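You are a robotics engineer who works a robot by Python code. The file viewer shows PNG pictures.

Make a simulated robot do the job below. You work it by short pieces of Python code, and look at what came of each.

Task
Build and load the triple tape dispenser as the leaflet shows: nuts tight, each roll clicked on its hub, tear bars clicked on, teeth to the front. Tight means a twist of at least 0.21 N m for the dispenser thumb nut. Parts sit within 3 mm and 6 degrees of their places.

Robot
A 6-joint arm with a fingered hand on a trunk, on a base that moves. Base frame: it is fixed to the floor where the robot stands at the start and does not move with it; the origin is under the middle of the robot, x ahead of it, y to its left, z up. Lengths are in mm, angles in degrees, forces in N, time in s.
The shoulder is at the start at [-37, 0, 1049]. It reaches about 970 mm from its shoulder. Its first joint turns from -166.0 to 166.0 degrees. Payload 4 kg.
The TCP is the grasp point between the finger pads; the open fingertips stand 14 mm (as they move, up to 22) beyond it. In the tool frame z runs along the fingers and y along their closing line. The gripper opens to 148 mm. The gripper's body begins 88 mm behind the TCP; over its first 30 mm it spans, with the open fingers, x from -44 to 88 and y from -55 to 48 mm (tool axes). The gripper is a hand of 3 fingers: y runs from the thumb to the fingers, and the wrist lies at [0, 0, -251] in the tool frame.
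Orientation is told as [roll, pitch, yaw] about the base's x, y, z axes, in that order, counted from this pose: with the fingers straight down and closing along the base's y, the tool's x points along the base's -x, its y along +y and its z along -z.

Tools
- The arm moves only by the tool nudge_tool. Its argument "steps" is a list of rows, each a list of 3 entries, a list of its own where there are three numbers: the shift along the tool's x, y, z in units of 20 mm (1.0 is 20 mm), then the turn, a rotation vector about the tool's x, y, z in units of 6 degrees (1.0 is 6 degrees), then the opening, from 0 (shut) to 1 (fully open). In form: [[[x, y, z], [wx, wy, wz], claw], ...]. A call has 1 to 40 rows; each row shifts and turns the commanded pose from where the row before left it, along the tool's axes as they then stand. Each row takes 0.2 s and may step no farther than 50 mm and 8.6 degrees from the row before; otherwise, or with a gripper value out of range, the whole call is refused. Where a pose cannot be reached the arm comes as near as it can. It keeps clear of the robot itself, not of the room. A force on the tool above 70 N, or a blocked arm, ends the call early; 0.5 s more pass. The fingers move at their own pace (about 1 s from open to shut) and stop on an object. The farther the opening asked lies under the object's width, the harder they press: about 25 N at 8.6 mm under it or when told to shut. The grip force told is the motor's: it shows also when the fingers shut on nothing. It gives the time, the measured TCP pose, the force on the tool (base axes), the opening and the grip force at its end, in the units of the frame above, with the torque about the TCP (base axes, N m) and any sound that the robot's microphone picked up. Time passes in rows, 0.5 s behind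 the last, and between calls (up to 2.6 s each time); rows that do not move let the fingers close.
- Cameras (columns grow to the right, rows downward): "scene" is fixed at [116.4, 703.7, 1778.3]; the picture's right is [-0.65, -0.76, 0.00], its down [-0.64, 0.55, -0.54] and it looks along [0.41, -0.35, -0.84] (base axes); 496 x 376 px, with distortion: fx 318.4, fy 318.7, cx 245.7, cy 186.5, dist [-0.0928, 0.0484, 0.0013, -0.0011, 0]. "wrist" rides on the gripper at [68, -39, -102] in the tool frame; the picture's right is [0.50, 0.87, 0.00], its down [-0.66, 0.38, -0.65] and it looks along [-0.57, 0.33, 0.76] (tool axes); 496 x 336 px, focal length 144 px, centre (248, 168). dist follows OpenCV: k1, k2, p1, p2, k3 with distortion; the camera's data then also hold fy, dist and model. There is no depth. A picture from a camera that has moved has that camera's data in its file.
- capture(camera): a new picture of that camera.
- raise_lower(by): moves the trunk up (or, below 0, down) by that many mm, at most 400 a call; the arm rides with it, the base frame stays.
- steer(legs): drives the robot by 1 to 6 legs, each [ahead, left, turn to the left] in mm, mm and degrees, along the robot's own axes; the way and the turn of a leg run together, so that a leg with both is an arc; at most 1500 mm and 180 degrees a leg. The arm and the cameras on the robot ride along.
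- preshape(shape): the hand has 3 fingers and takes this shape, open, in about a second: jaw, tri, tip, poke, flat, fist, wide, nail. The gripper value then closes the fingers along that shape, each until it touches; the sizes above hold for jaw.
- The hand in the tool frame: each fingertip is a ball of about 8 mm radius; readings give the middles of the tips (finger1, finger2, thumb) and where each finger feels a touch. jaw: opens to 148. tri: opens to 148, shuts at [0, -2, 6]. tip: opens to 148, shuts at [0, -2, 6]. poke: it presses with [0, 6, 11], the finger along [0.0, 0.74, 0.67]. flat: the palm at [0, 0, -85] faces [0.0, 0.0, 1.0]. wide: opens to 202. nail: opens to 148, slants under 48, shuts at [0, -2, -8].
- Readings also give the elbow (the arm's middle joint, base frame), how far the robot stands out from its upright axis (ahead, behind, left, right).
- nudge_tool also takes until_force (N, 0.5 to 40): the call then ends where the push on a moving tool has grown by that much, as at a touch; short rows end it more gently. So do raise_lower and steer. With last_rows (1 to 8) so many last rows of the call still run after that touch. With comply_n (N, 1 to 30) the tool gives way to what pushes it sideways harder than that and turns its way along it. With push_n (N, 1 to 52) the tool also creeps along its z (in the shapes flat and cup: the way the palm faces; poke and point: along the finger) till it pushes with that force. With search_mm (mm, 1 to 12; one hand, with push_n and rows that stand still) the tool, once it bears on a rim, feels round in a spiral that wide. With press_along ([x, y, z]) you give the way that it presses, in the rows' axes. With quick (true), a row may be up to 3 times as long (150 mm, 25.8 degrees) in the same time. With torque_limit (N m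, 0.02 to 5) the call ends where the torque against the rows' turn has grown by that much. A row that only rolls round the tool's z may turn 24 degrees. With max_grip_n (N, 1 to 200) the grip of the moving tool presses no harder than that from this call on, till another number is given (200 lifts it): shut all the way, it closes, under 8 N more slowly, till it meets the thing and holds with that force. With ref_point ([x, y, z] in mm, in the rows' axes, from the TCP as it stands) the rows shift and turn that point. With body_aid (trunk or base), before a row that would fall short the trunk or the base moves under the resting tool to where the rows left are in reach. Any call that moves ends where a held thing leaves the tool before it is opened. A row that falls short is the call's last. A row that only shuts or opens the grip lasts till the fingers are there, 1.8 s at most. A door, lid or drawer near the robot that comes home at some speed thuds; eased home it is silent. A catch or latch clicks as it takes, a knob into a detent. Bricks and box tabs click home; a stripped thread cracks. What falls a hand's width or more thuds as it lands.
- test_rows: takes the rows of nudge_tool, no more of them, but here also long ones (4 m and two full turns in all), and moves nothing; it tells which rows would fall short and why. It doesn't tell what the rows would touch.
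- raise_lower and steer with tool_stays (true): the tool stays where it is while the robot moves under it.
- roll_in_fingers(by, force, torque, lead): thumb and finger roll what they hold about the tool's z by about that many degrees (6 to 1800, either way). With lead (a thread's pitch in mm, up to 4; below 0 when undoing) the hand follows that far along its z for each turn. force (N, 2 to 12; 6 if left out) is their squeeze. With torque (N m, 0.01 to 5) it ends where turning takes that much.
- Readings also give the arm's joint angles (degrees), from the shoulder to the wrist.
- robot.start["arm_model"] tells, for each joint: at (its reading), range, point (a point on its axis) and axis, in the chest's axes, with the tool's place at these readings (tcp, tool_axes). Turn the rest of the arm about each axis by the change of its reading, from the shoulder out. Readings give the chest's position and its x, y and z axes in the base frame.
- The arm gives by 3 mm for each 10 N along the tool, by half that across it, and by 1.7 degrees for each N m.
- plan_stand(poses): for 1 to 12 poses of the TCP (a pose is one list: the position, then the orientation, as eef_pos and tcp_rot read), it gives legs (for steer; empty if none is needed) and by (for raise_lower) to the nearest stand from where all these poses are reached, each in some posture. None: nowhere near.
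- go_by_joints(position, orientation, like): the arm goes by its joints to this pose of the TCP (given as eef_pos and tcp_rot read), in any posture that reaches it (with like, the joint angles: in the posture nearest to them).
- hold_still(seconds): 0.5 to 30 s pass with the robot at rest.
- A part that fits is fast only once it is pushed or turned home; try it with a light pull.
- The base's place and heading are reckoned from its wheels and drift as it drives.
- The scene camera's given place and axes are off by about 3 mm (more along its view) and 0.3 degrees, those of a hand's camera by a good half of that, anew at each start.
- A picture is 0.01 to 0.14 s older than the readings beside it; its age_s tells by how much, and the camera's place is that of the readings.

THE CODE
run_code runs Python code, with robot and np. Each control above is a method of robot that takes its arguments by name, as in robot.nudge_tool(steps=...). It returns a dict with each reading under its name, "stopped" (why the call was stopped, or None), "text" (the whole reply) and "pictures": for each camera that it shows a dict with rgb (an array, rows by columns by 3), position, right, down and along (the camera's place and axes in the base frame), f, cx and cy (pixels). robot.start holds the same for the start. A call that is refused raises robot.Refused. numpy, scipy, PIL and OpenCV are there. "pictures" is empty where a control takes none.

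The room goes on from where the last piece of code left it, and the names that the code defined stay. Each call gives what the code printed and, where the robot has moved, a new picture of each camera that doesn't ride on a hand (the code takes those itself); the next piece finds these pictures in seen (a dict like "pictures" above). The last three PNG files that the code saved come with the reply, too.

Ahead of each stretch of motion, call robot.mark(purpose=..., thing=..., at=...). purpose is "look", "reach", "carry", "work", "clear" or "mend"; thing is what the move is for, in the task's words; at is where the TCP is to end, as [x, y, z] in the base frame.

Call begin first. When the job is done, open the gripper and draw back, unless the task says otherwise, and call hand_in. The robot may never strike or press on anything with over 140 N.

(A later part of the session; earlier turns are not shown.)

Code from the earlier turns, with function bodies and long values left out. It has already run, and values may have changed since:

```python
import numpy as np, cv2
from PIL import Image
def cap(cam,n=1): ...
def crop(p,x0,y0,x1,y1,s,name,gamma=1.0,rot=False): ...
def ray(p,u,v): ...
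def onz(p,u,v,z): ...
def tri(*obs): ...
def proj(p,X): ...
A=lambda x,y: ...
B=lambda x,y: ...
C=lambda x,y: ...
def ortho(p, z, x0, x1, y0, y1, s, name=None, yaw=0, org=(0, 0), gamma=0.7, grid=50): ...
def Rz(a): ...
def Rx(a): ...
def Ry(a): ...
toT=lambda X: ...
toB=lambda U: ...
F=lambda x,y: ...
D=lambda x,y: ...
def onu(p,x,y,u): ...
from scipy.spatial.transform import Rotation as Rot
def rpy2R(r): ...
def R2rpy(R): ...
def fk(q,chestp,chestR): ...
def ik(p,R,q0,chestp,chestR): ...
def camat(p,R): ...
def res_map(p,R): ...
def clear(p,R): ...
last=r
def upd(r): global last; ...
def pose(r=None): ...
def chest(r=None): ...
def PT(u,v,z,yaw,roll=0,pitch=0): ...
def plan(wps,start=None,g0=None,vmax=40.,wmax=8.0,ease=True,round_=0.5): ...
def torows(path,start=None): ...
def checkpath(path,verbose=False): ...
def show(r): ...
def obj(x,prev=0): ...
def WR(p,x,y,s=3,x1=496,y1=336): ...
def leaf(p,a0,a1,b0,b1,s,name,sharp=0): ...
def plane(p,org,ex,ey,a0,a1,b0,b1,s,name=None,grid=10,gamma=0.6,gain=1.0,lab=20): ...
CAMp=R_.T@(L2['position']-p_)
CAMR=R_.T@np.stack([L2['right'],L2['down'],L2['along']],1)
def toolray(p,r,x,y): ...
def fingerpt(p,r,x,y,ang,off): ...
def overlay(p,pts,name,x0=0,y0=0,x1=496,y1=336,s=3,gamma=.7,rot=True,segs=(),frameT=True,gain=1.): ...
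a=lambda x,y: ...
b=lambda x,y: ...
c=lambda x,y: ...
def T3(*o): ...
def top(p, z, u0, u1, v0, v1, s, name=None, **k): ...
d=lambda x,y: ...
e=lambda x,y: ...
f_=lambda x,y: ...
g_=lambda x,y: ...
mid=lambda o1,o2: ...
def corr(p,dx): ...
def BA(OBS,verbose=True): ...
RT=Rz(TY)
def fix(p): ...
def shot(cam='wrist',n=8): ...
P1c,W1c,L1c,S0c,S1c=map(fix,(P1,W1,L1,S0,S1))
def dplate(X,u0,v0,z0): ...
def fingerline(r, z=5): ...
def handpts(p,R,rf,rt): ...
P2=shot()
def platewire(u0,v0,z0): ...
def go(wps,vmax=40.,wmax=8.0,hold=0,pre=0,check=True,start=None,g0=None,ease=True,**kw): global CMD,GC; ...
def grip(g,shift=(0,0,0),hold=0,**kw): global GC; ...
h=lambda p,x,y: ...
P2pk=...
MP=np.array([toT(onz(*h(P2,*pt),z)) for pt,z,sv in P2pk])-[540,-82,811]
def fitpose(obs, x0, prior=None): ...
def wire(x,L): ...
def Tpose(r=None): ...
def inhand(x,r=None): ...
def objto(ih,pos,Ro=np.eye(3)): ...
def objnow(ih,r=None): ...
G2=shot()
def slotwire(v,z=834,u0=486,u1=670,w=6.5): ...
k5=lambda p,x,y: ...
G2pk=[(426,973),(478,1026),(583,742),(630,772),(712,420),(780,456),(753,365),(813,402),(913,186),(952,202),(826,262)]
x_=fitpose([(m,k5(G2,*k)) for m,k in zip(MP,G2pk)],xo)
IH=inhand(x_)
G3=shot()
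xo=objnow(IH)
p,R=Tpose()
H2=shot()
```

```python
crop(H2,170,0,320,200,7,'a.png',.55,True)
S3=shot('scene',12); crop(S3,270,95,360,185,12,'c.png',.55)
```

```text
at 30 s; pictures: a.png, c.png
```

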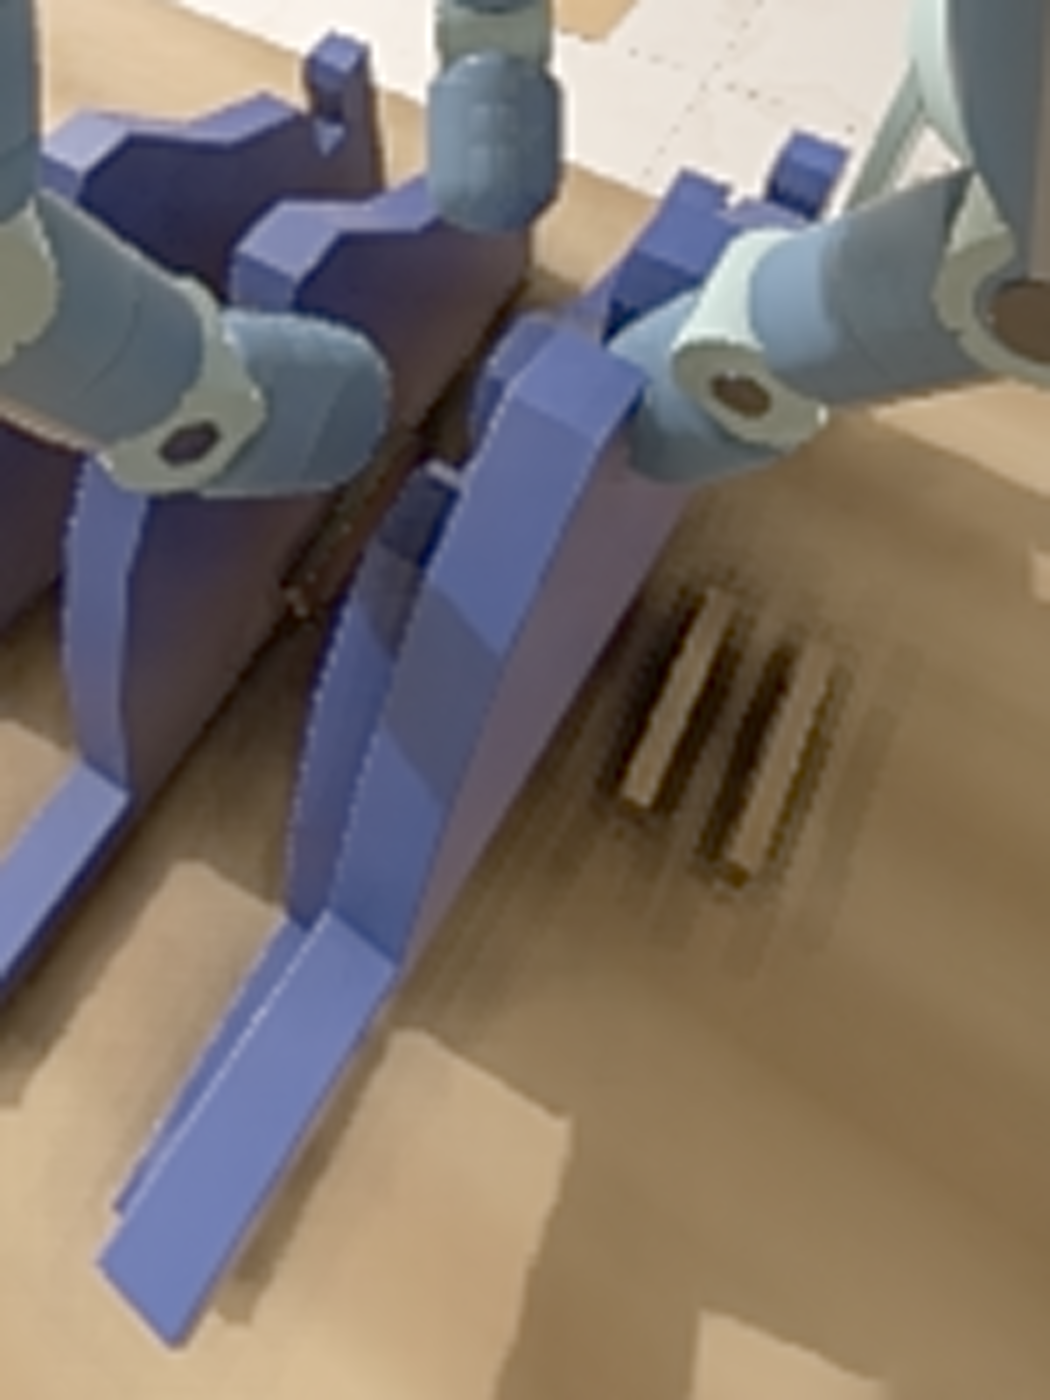

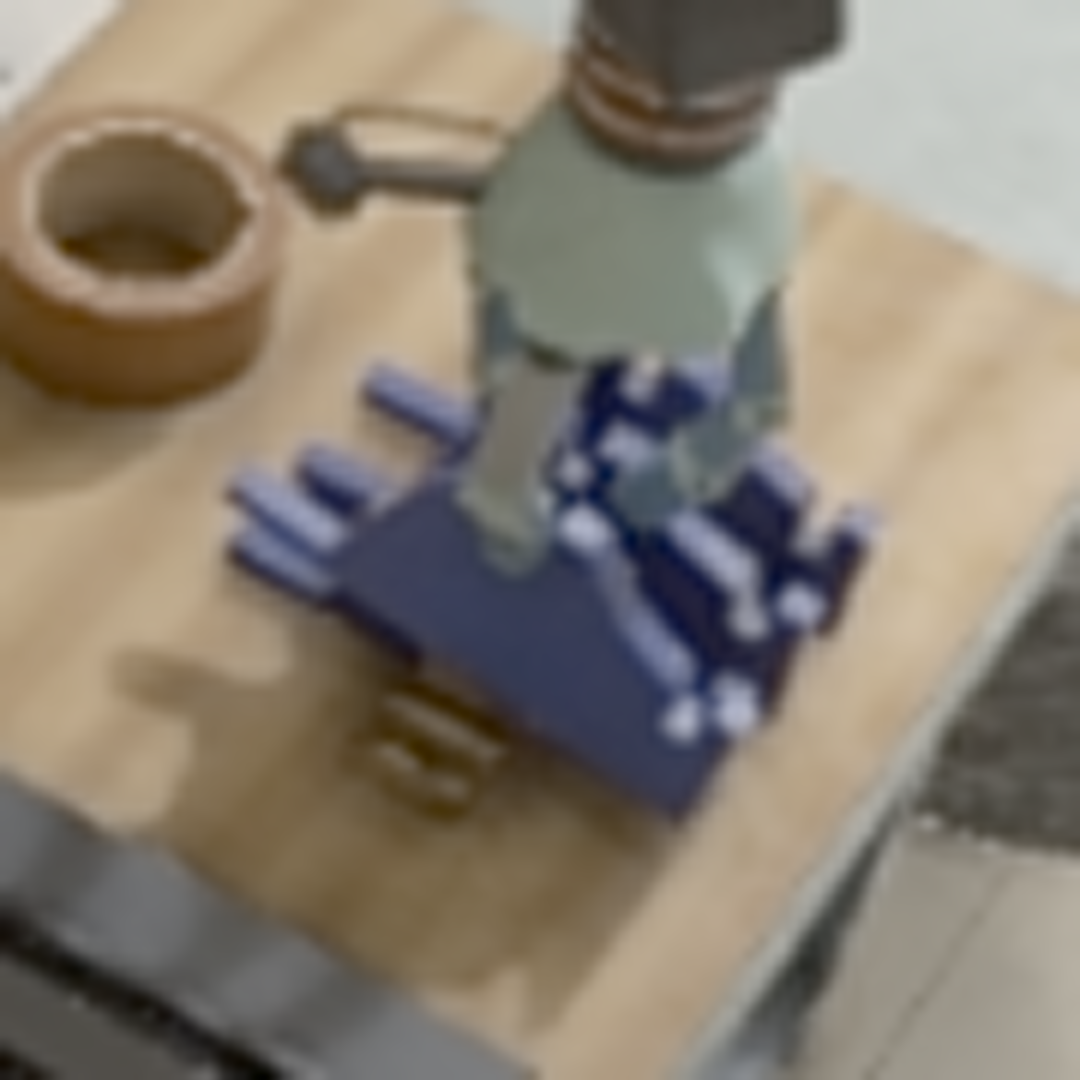

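```python
k7=lambda p,x,y:WR(p,x,y,7,320,200)
pk=[(97,1265),(173,1350),(330,910),(398,963),(507,390),(598,440),(562,327),(647,373),(796,130),(850,152)]
x_=fitpose([(m,k7(H2,*k)) for m,k in zip(MP,pk)],[535,-112,838,0,0,0])
P_,R_=pose(); Rp=Rot.from_rotvec(np.radians(x_[3:])).as_matrix()
print('tips in plate frame',[Rp.T@(toT(P_+R_@np.array(t))-x_[:3]) for t in last['fingertips']])
print('chocks',[toT(onz(*k7(H2,*k),823)) for k in [(623,795),(650,806),(722,868),(748,880),(710,592),(818,645)]])
print('plate2 tail',toT(onz(*k7(H2,113,1210),819)), 'front',toT(onz(*k7(H2,683,170),861)))
print([x_[:3]+Rp@np.array(m) for m in [(-87,-6,0),(94,-6,0),(0,-6,80)]])
# notch shape from the side
ims=[plane(p,[0,-120.7,0],[1,0,0],[0,0,1],510,570,855,900,12,gamma=.5,grid=5,lab=10) for p in (P2,W1c)]
Image.fromarray(np.hstack(ims)).save('a.png')
```

```text
fit [539.19, -113.2, 835.91, 1.25, -7.98, -2.7] sd [0.09, 0.21, 0.24, 0.18, 0.13, 0.11] rms 0.5
tips in plate frame [array([ 23.3, -28.4,  67.9]), array([-17.9, -30.7,  73.2]), array([ 1.2,  4.9, 69.4])]
chocks [array([554.6, -94.4, 823. ]), array([553.8, -89.8, 823. ]), array([556. , -76.2, 823. ]), array([555.4, -72.1, 823. ]), array([515.8, -95. , 823. ]), array([514.9, -74.3, 823. ])]
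plate2 tail [ 634.6 -132.9  819. ] front [ 453.1 -133.3  861. ]
[array([ 452.9, -115. ,  823.7]), array([ 631.9, -123.8,  848.8]), array([ 527.8, -120.7,  915. ])]
at 30 s; pictures: a.png
```

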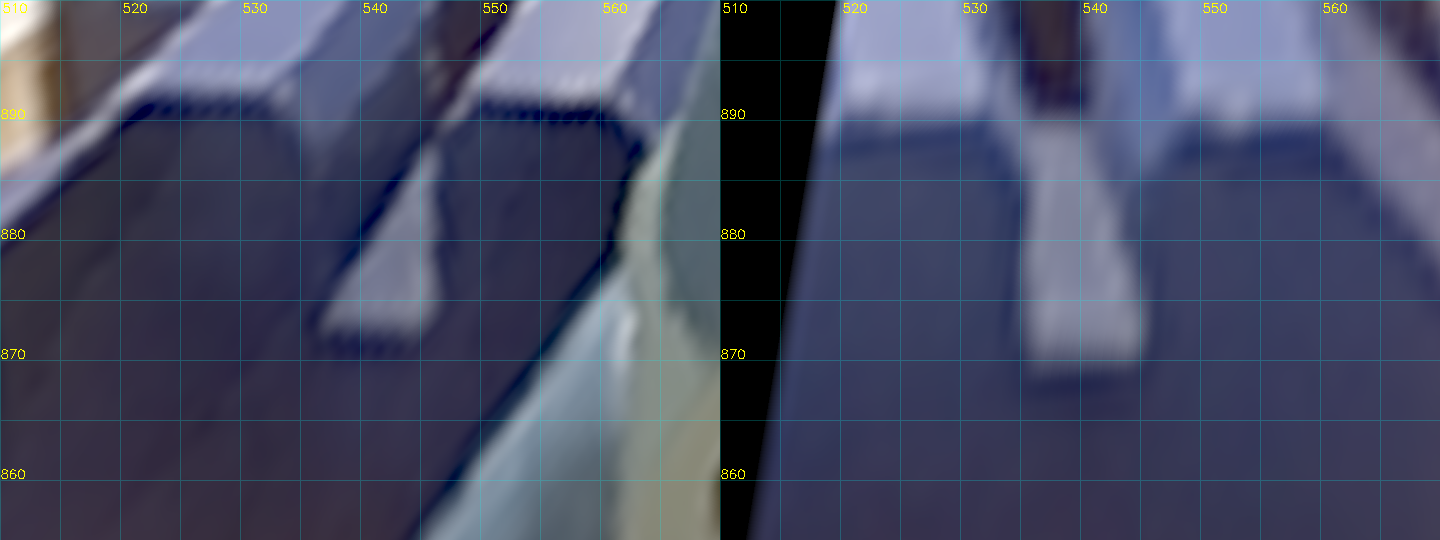

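```python
robot.mark(purpose='mend',thing='side plate',at=list(toB([573,54,896])))
go([PT(532,-112,925,-180)+(32/148,),PT(540,-70,952,-180)+(0,),PT(556,10,952,-180,-2,-2)+(0,),PT(568,54,940,-180,-3,-4)+(0,)],vmax=22,max_grip_n=8,hold=2)
G4=shot(); crop(G4,100,0,400,230,5,'b.png',.5,True)
```

```text
rows 11 ik err 0.0 qmin [ -5.5  16.  126.1   2.5  22.   62.1] qmax [ 20.8  22.1 132.2   5.2  31.8  88.6]
t 32.8 T: [568.1  55.2 939.3] rpyT [  -2.8   -3.7 -179.9] F [ 0.3  0.1 -1. ] M [0.02, -0.0, 0.01] w 20.8 ff 7.4 q [-5.6, 21.0, 0.0, 126.3, 4.8, 31.4, 88.9]
    mean force: [-0.31, 0.23, 0.17]
    fingertips: [[8.0, 4.9, 0.9], [-8.5, 4.4, 0.8], [-0.1, -13.3, 3.1]]
    touch: [[6.3, -0.2, 2.2], [-4.6, -0.7, 2.1], [-2.4, -13.5, 4.3]]
    joints allow a turn about the tool's z of: [80.0, -260.0]
    stops so far: 1
at 33 s; pictures: scene, b.png
```

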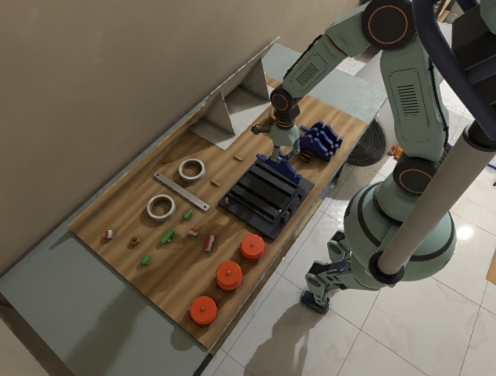

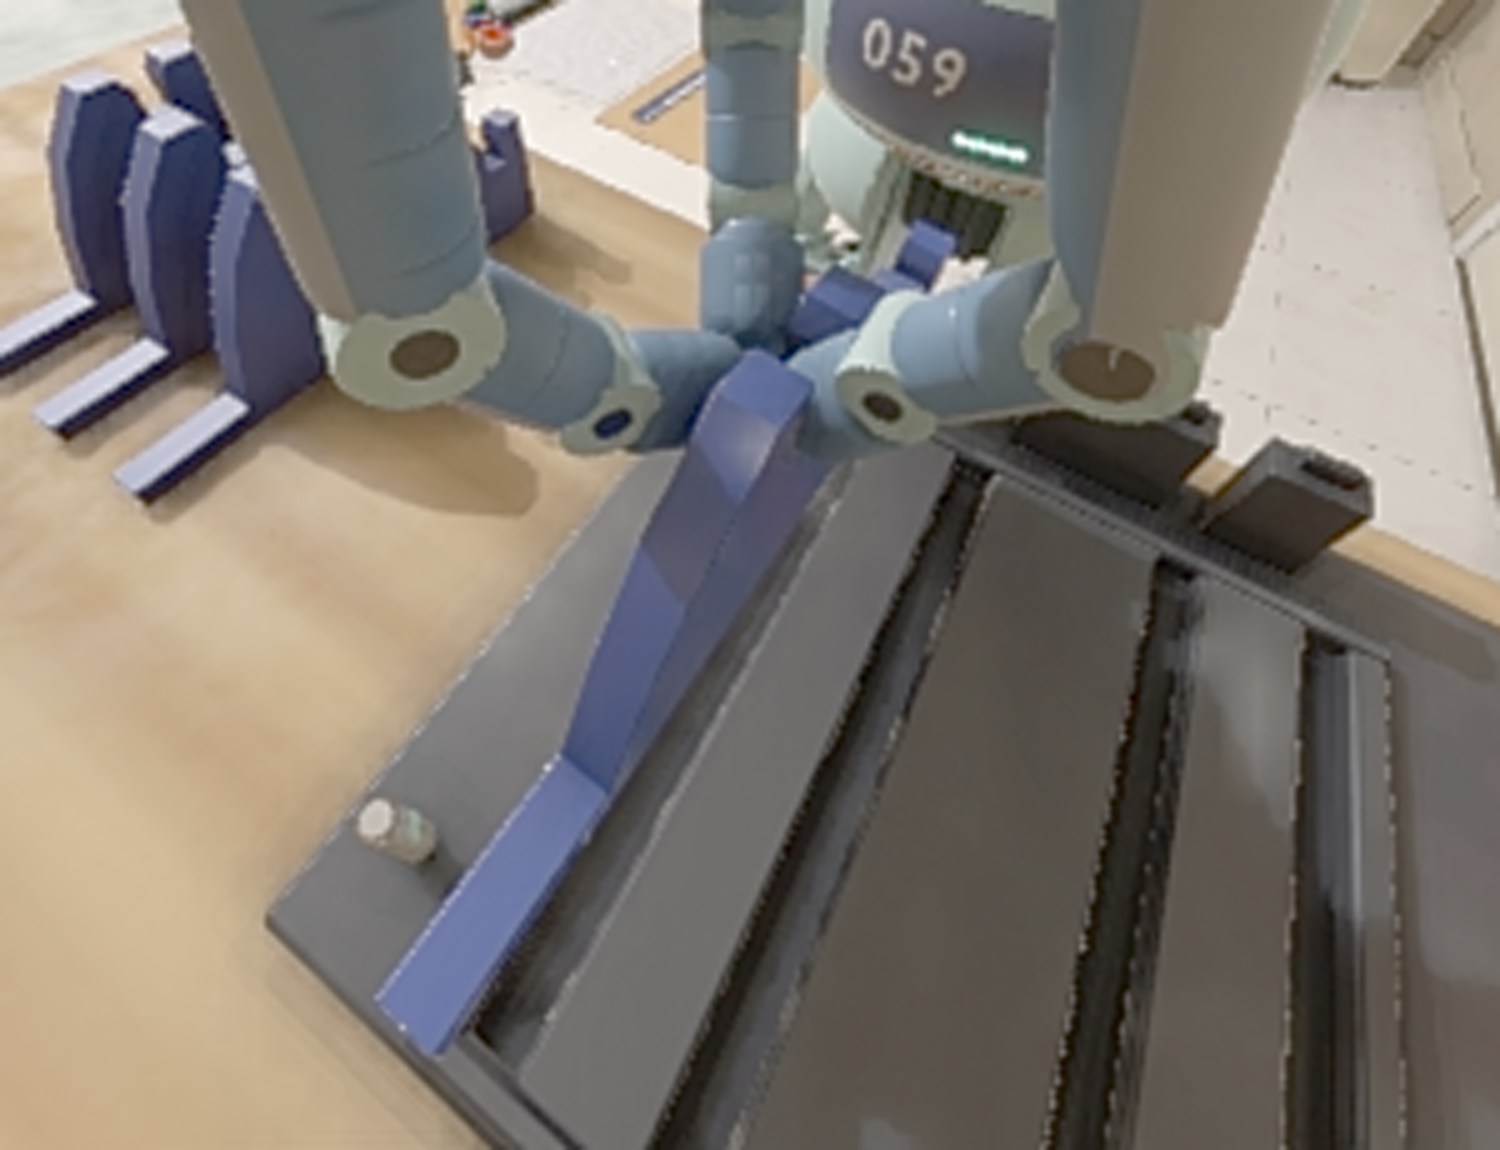

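```python
MP[8,0]=MP[9,0]=-87; MP[8,2]=MP[9,2]=51.5
x_=fitpose([(m,h(P2,*k[0])) for m,k in zip(MP,P2pk)],[540,-82,811,0,0,0])
pk=[(376,1002),(433,1056),(563,755),(610,793),(708,402),(775,432),(750,348),(812,382),(917,220),(957,235),(828,265)]
x_=fitpose([(m,k5(G4,*k)) for m,k in zip(MP,pk)],[575,60,865,0,0,0])
P_,R_=pose(); Rp=Rot.from_rotvec(np.radians(x_[3:])).as_matrix()
print('tips in plate frame',[Rp.T@(toT(P_+R_@np.array(t))-x_[:3]) for t in last['fingertips']])
IH=inhand(x_); p,R=objto(IH,[573,62.5,825]); print(toT(p),R2rpy(RT.T@R))
top(G4,834,560,690,30,160,10,'a.png',gamma=.45,grid=5,lab=10);
```

```text
fit [540.01, -82.08, 811.06, 0.32, 0.0, 0.17] sd [0.1, 0.22, 0.24, 0.19, 0.12, 0.12] rms 0.41
fit [571.81, 60.23, 867.84, -2.3, -4.43, -1.79] sd [0.09, 0.22, 0.22, 0.19, 0.13, 0.12] rms 0.49
tips in plate frame [array([  9.9, -12.4,  68.8]), array([ -6.4, -12.6,  71.3]), array([ 1.1,  5.6, 69.4])]
[575.   54.6 896.3] [  -5.2   -8.1 -177.9]
at 33 s; pictures: a.png
```

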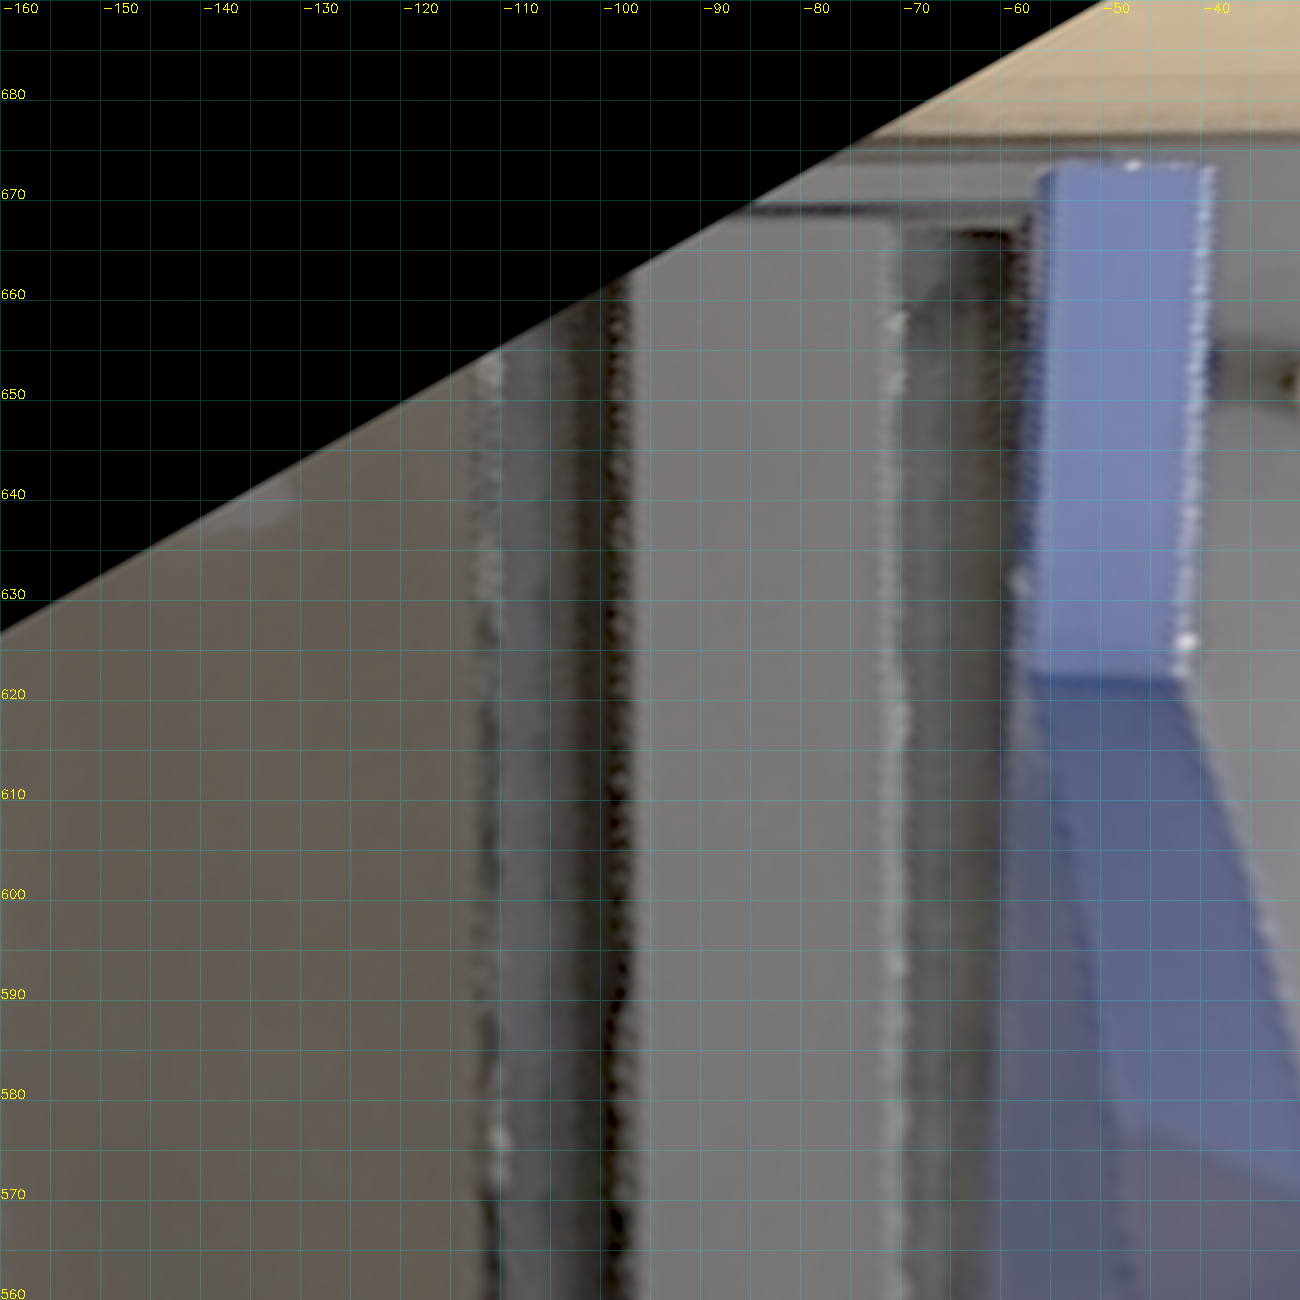

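```python
go([objto(IH,[573,62.5,840])],vmax=8,wmax=2)
G4=shot(); xo=objnow(IH); print(xo)
overlay(G4,[],'a.png',100,0,400,230,5,.55,pts=None) if False else None
overlay(G4,wire(xo,[MP])[0],'a.png',100,0,400,230,5,.55);
```

```text
rows 5 ik err 0.0 qmin [ -5.6  21.8 121.5   5.4  31.7  82.6] qmax [ -4.2  27.4 125.7   8.5  34.3  88.1]
t 34.3 T: [575.2  53.8 911.7] rpyT [  -5.5   -8.4 -177.9] F [-0.  -0.5  0.6] M [-0.01, -0.06, 0.01] w 20.8 ff 7.7 q [-3.9, 27.6, 0.0, 121.3, 8.8, 34.8, 82.0]
    fingertips: [[8.0, 4.9, 0.9], [-8.5, 4.4, 0.8], [-0.1, -13.3, 3.1]]
    touch: [[5.9, -0.2, 1.9], [-4.9, -1.1, 2.1], [-1.3, -13.9, 4.0]]
    joints allow a turn about the tool's z of: [90.0, -250.0]
    stops so far: 1
[572.8  62.1 840.5   0.3   0.3  -0.1]
at 34 s; pictures: scene, a.png
```

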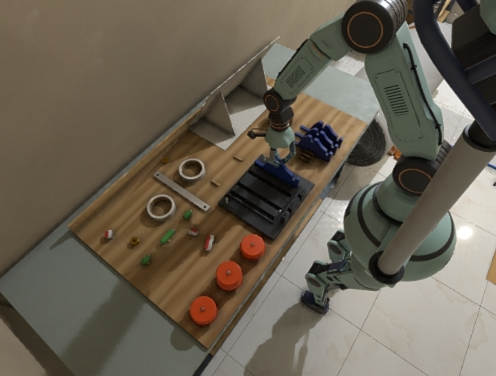

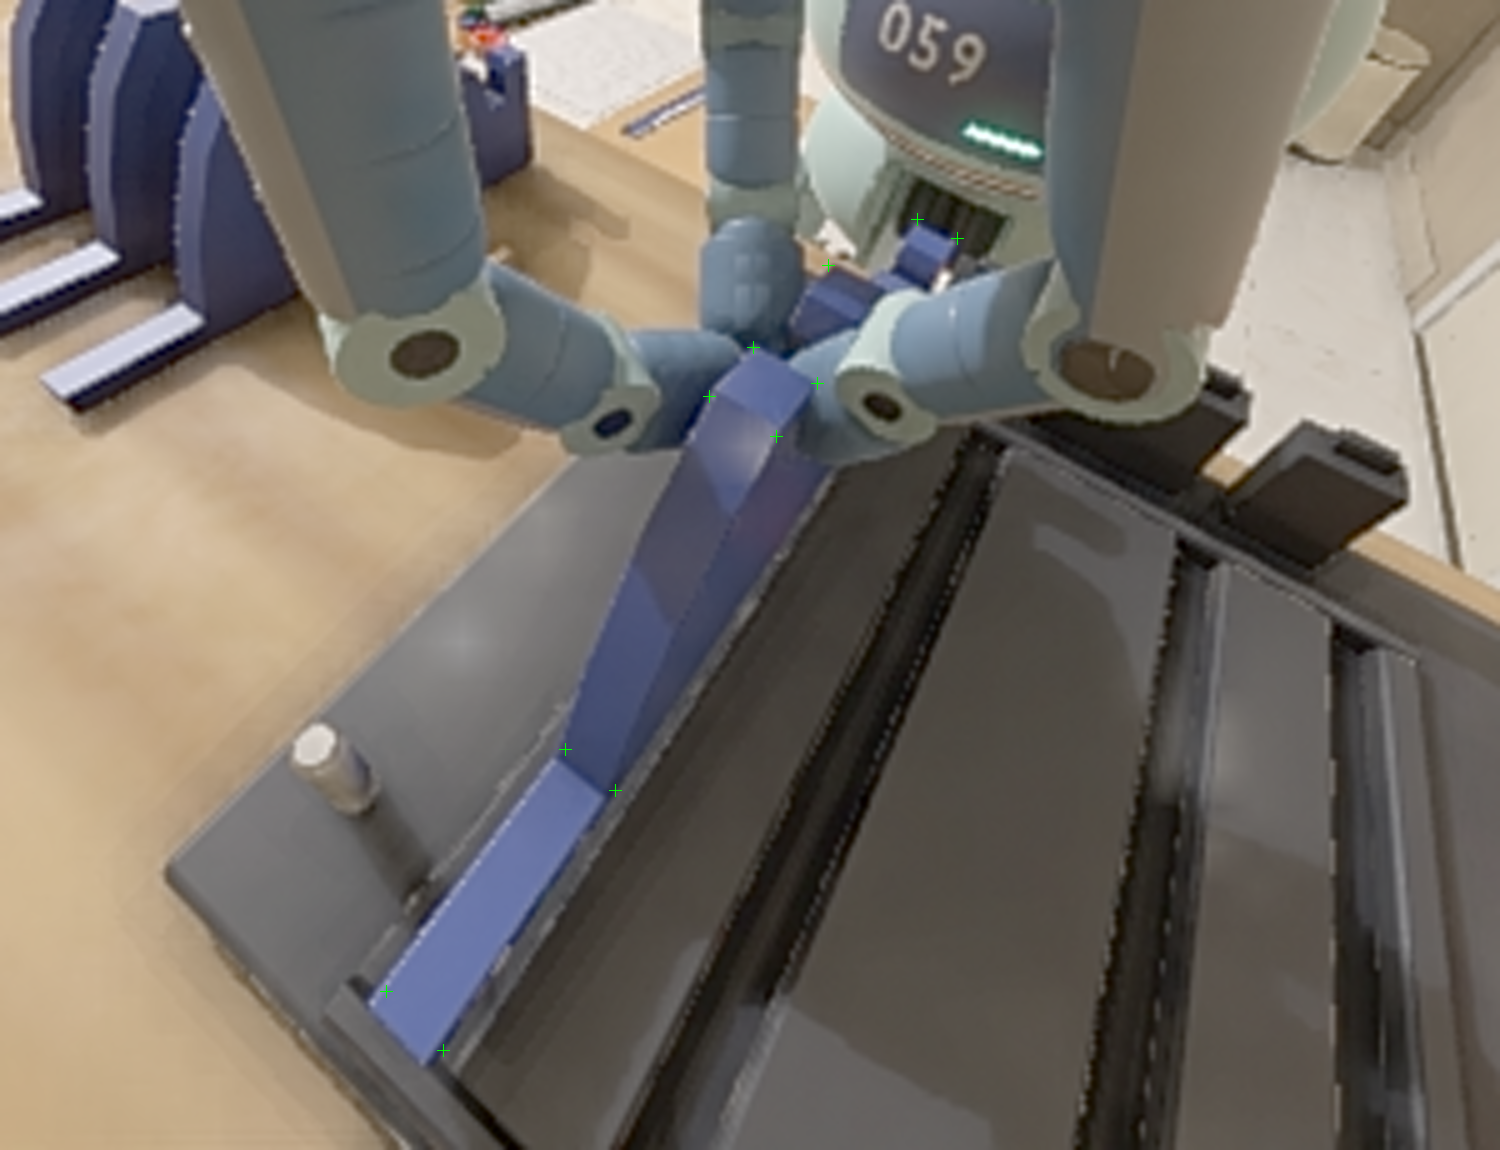

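```python
pk=[(369,1005),(426,1064),(557,757),(606,795),(710,397),(777,434),(752,348),(815,382),(917,222),(957,238),(828,266)]
x_=fitpose([(m,k5(G4,*k)) for m,k in zip(MP,pk)],xo)
p_,R_=pose(); print(R_.T@(G4['raw']['position']-p_),CAMp, np.degrees(Rot.from_matrix((R_@CAMR).T@np.stack([G4['raw'][k] for k in('right','down','along')],1)).as_rotvec()))
IH=inhand(x_)
go([objto(IH,[573,62.6,837.5]),objto(IH,[573,62.6,820])],vmax=5,until_force=4)
G3=shot(); xo=objnow(IH); print(xo)
overlay(G3,wire(np.array([573,62.5,825,0,0,0]),[MP])[0],'a.png',100,0,400,230,5,.55);
```

```text
fit [574.85, 61.86, 841.73, -0.17, -0.35, -0.19] sd [0.09, 0.21, 0.22, 0.18, 0.13, 0.12] rms 0.31
[  67.4  -37.9 -102.4] [  68.4  -37.6 -103.7] [-0.1  0.2 -0. ]
rows 6 ik err 0.0 qmin [ -3.9  27.9 121.1   9.   32.4  80.9] qmax [ -3.9  30.6 121.3   9.8  34.7  81.8]
t 35.8 T: [574.4  54.2 901. ] rpyT [  -5.6   -9.1 -178. ] F [ 2.8 -0.6  0. ] M [-0.0, -0.02, -0.04] w 21.0 ff 7.6 q [-3.9, 29.3, 0.0, 120.8, 9.3, 34.1, 81.7]
    fingertips: [[7.0, 5.6, 1.3], [-8.1, 5.1, 2.5], [-0.4, -12.8, 2.8]]
    touch: [[6.1, -0.5, 1.9], [-5.7, -0.4, 2.5], [-3.2, -13.1, 4.2]]
    joints allow a turn about the tool's z of: [90.0, -250.0]
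    stops so far: 1
    stopped in row 5: the force on the tool changed by as much as was asked; the commanded pose now lies on the row's line, as far along as the tool got
[573.3  62.3 831.1  -0.1   0.4  -0.3]
at 36 s; pictures: scene, a.png
```

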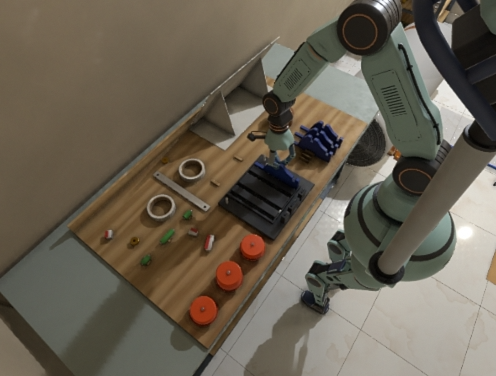

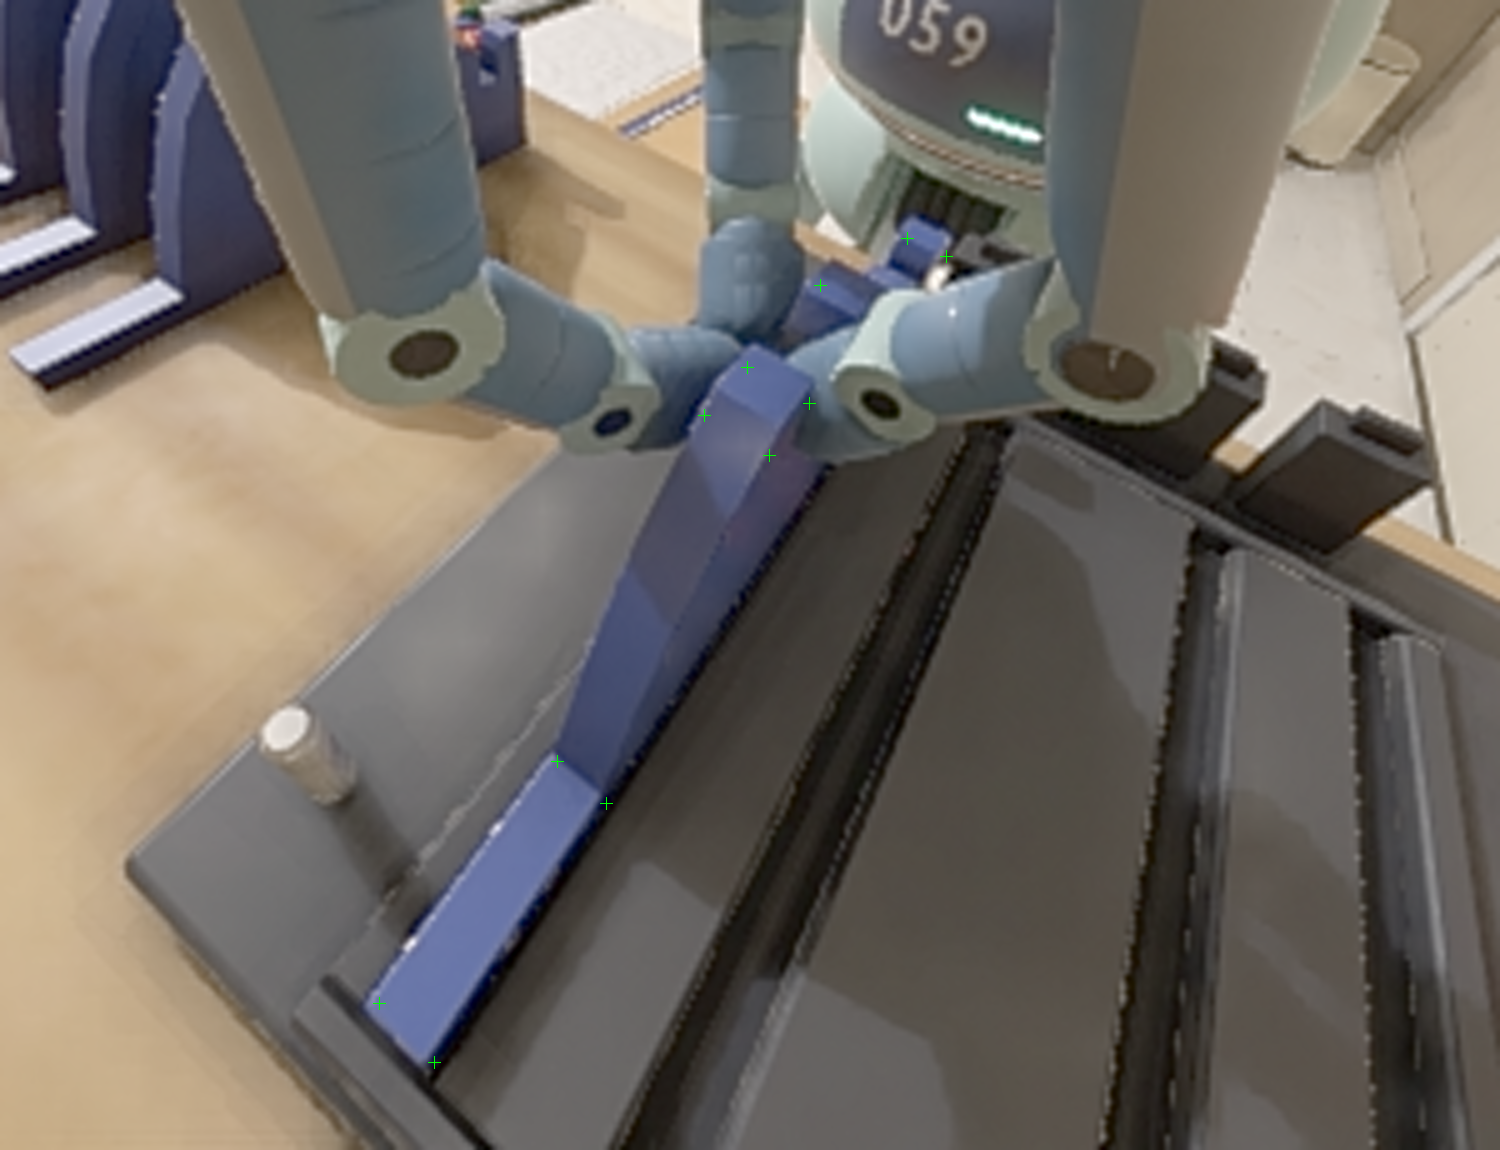

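```python
def rel(dT,g=None,drot=(0,0,0),**kw):
    p,R=Tpose(); R2=Rot.from_rotvec(np.radians(drot)).as_matrix()@R
    return (toB(p+np.array(dT,float)),RT@R2,g)
go([rel([1.0,0.2,-2]),rel([1.0,0.2,-12])],vmax=4,until_force=7)
G3=shot(); xo=objnow(IH); print(xo)
overlay(G3,wire(np.array([573.5,62.5,825,0,0,0]),[MP])[0],'a.png',100,0,400,230,5,.55);
```

```text
rows 5 ik err 0.0 qmin [ -3.9  29.5 120.5   9.2  32.9  81.4] qmax [ -3.9  31.  120.6   9.5  34.2  81.8]
t 37.1 T: [575.6  54.3 897. ] rpyT [  -5.6   -9.2 -177.9] F [ 0.7  0.1 -0.6] M [0.01, -0.03, -0.02] w 19.3 ff 7.7 q [-3.9, 30.0, 0.0, 120.6, 9.3, 33.7, 81.6]
    fingertips: [[7.0, 4.3, 1.9], [-8.1, 5.1, 2.5], [-0.4, -12.8, 2.8]]
    touch: [[5.7, -0.3, 2.1], [-4.7, -0.5, 2.0], [-1.7, -12.7, 2.0]]
    joints allow a turn about the tool's z of: [90.0, -250.0]
    stops so far: 1
    stopped in row 4: the force on the tool changed by as much as was asked; the commanded pose now lies on the row's line, as far along as the tool got
[574.3  62.4 827.1  -0.1   0.5  -0.2]
at 37 s; pictures: scene, a.png
```

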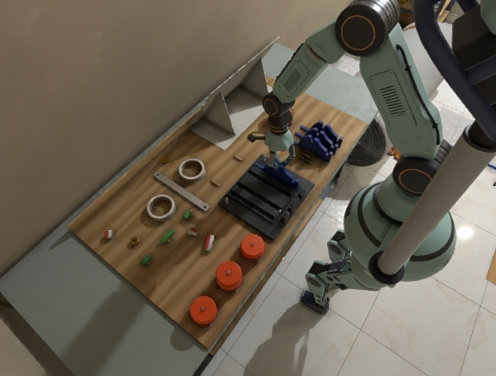

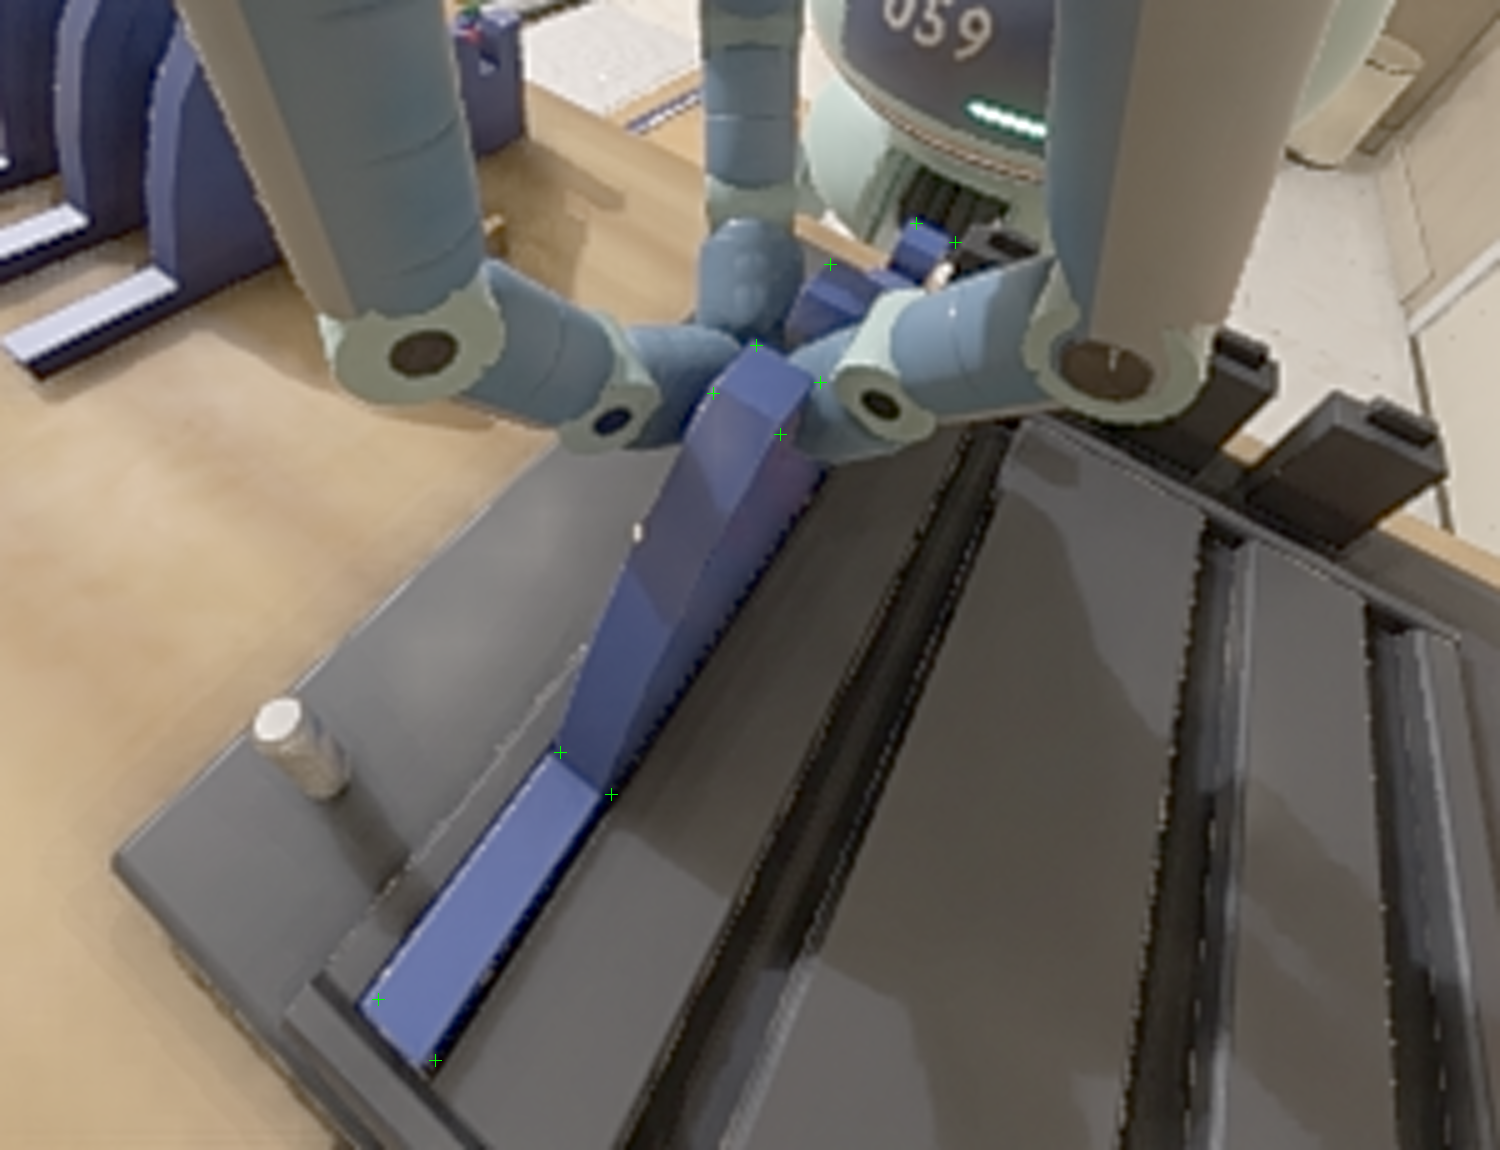

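```python
go([rel([0,0,-1.0],26/148)],hold=2)
G5=shot(); overlay(G5,wire(np.array([573.5,62.5,825,0,0,0]),[MP])[0],'a.png',100,0,400,230,5,.55);
```

```text
rows 1 ik err 0.0 qmin [ -3.9  30.1 120.4   9.2  34.   81.7] qmax [ -3.9  30.1 120.4   9.2  34.   81.7]
t 38.0 T: [574.5  55.  896.2] rpyT [  -5.6   -9.1 -177.9] F [ 1.  -0.3 -0.2] M [-0.01, -0.03, -0.04] w 25.4 ff 0.1 q [-3.9, 29.9, 0.0, 120.8, 9.3, 33.5, 81.6]
    mean force: [1.29, 0.12, -0.67]
    fingertips: [[10.1, 7.4, 2.7], [-9.8, 6.2, 2.4], [-0.1, -15.9, 3.5]]
    touch: [-, -, [-2.0, -16.0, 2.0]]
    joints allow a turn about the tool's z of: [90.0, -250.0]
    stops so far: 1
at 38 s; pictures: scene, a.png
```

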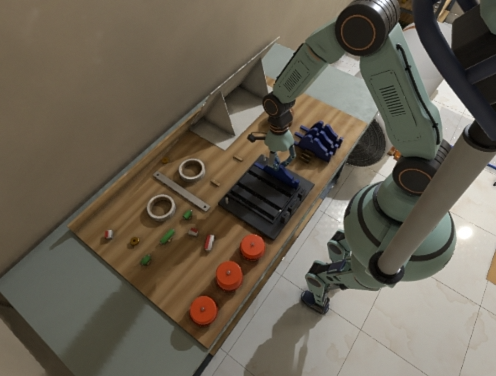

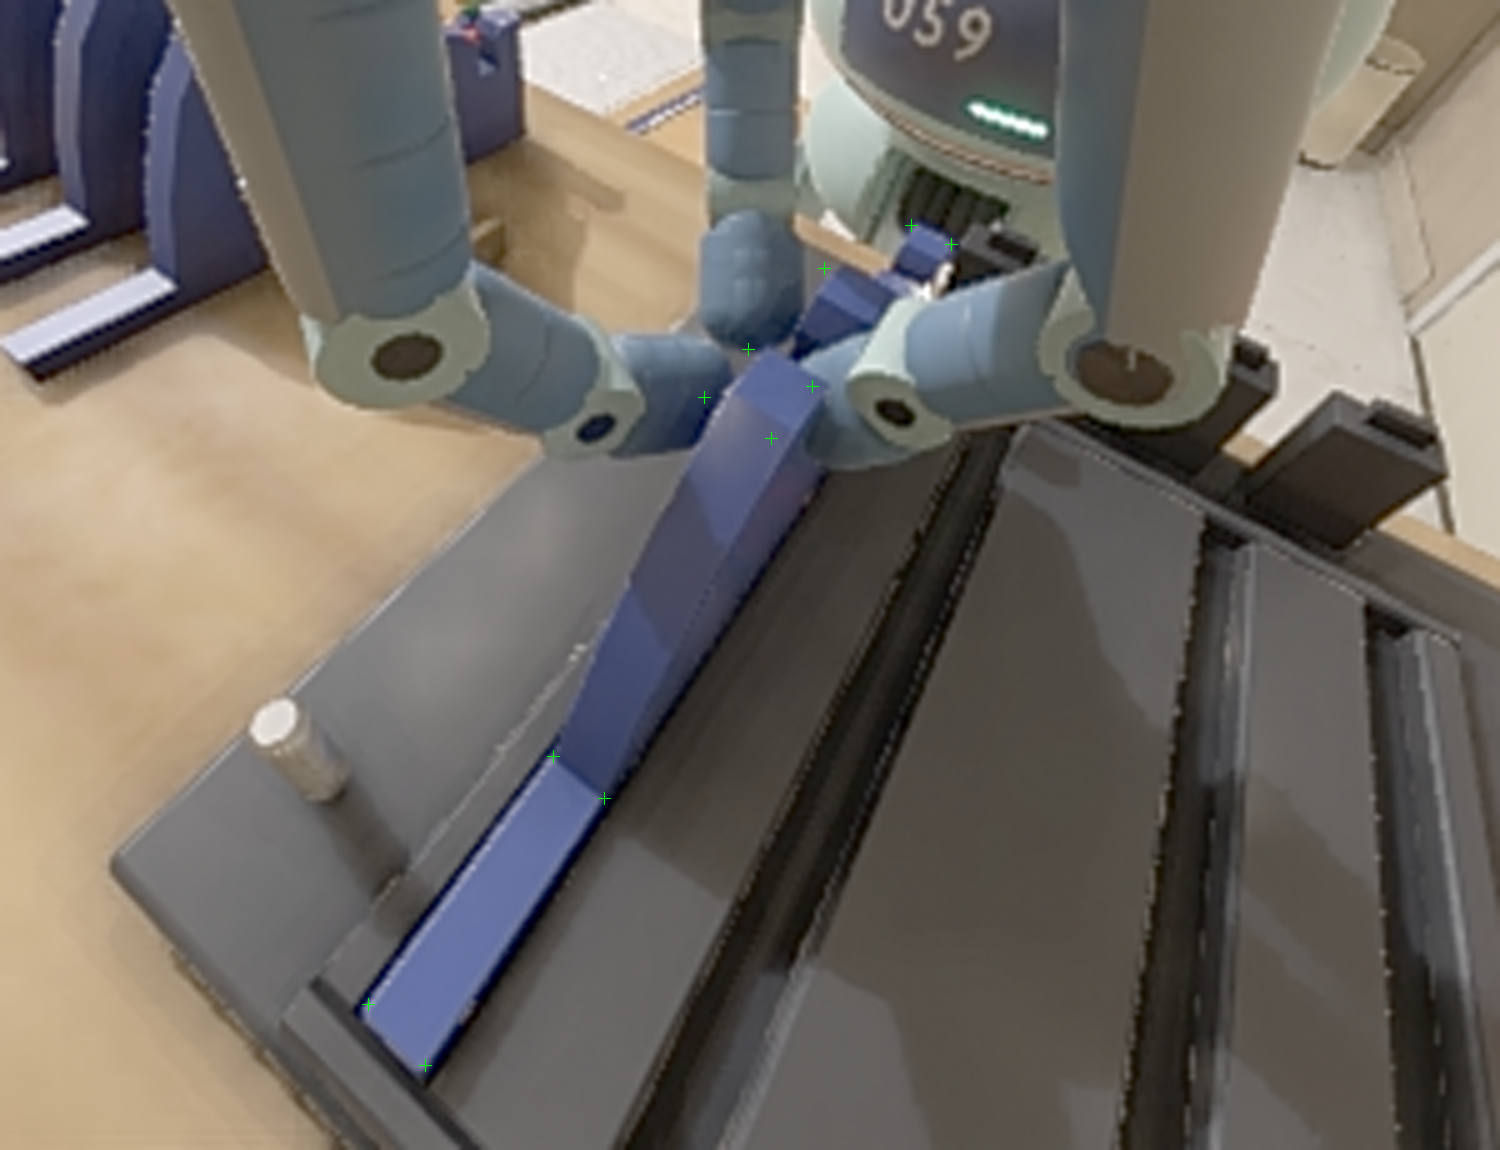

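```python
for w in (36,44):
    r=grip(w/148,hold=1)
    if 'touch' not in r['text']: break
G5=shot(); overlay(G5,wire(np.array([573.5,62.5,825,0,0,0]),[MP])[0],'a.png',100,0,400,230,5,.55);
```

```text
t 39.1 T: [574.1  55.1 896.3] rpyT [  -5.6   -9.2 -177.9] F [ 0.2  0.1 -0.6] M [-0.03, -0.0, 0.0] w 37.4 ff 0.1 q [-3.9, 29.9, 0.0, 120.9, 9.3, 33.6, 81.6]
    mean force: [0.84, -0.06, -0.18]
    fingertips: [[22.4, 13.5, 6.8], [-22.2, 13.0, 6.3], [0.1, -26.7, 5.9]]
    joints allow a turn about the tool's z of: [90.0, -250.0]
    stops so far: 1
at 40 s; pictures: scene, a.png
```

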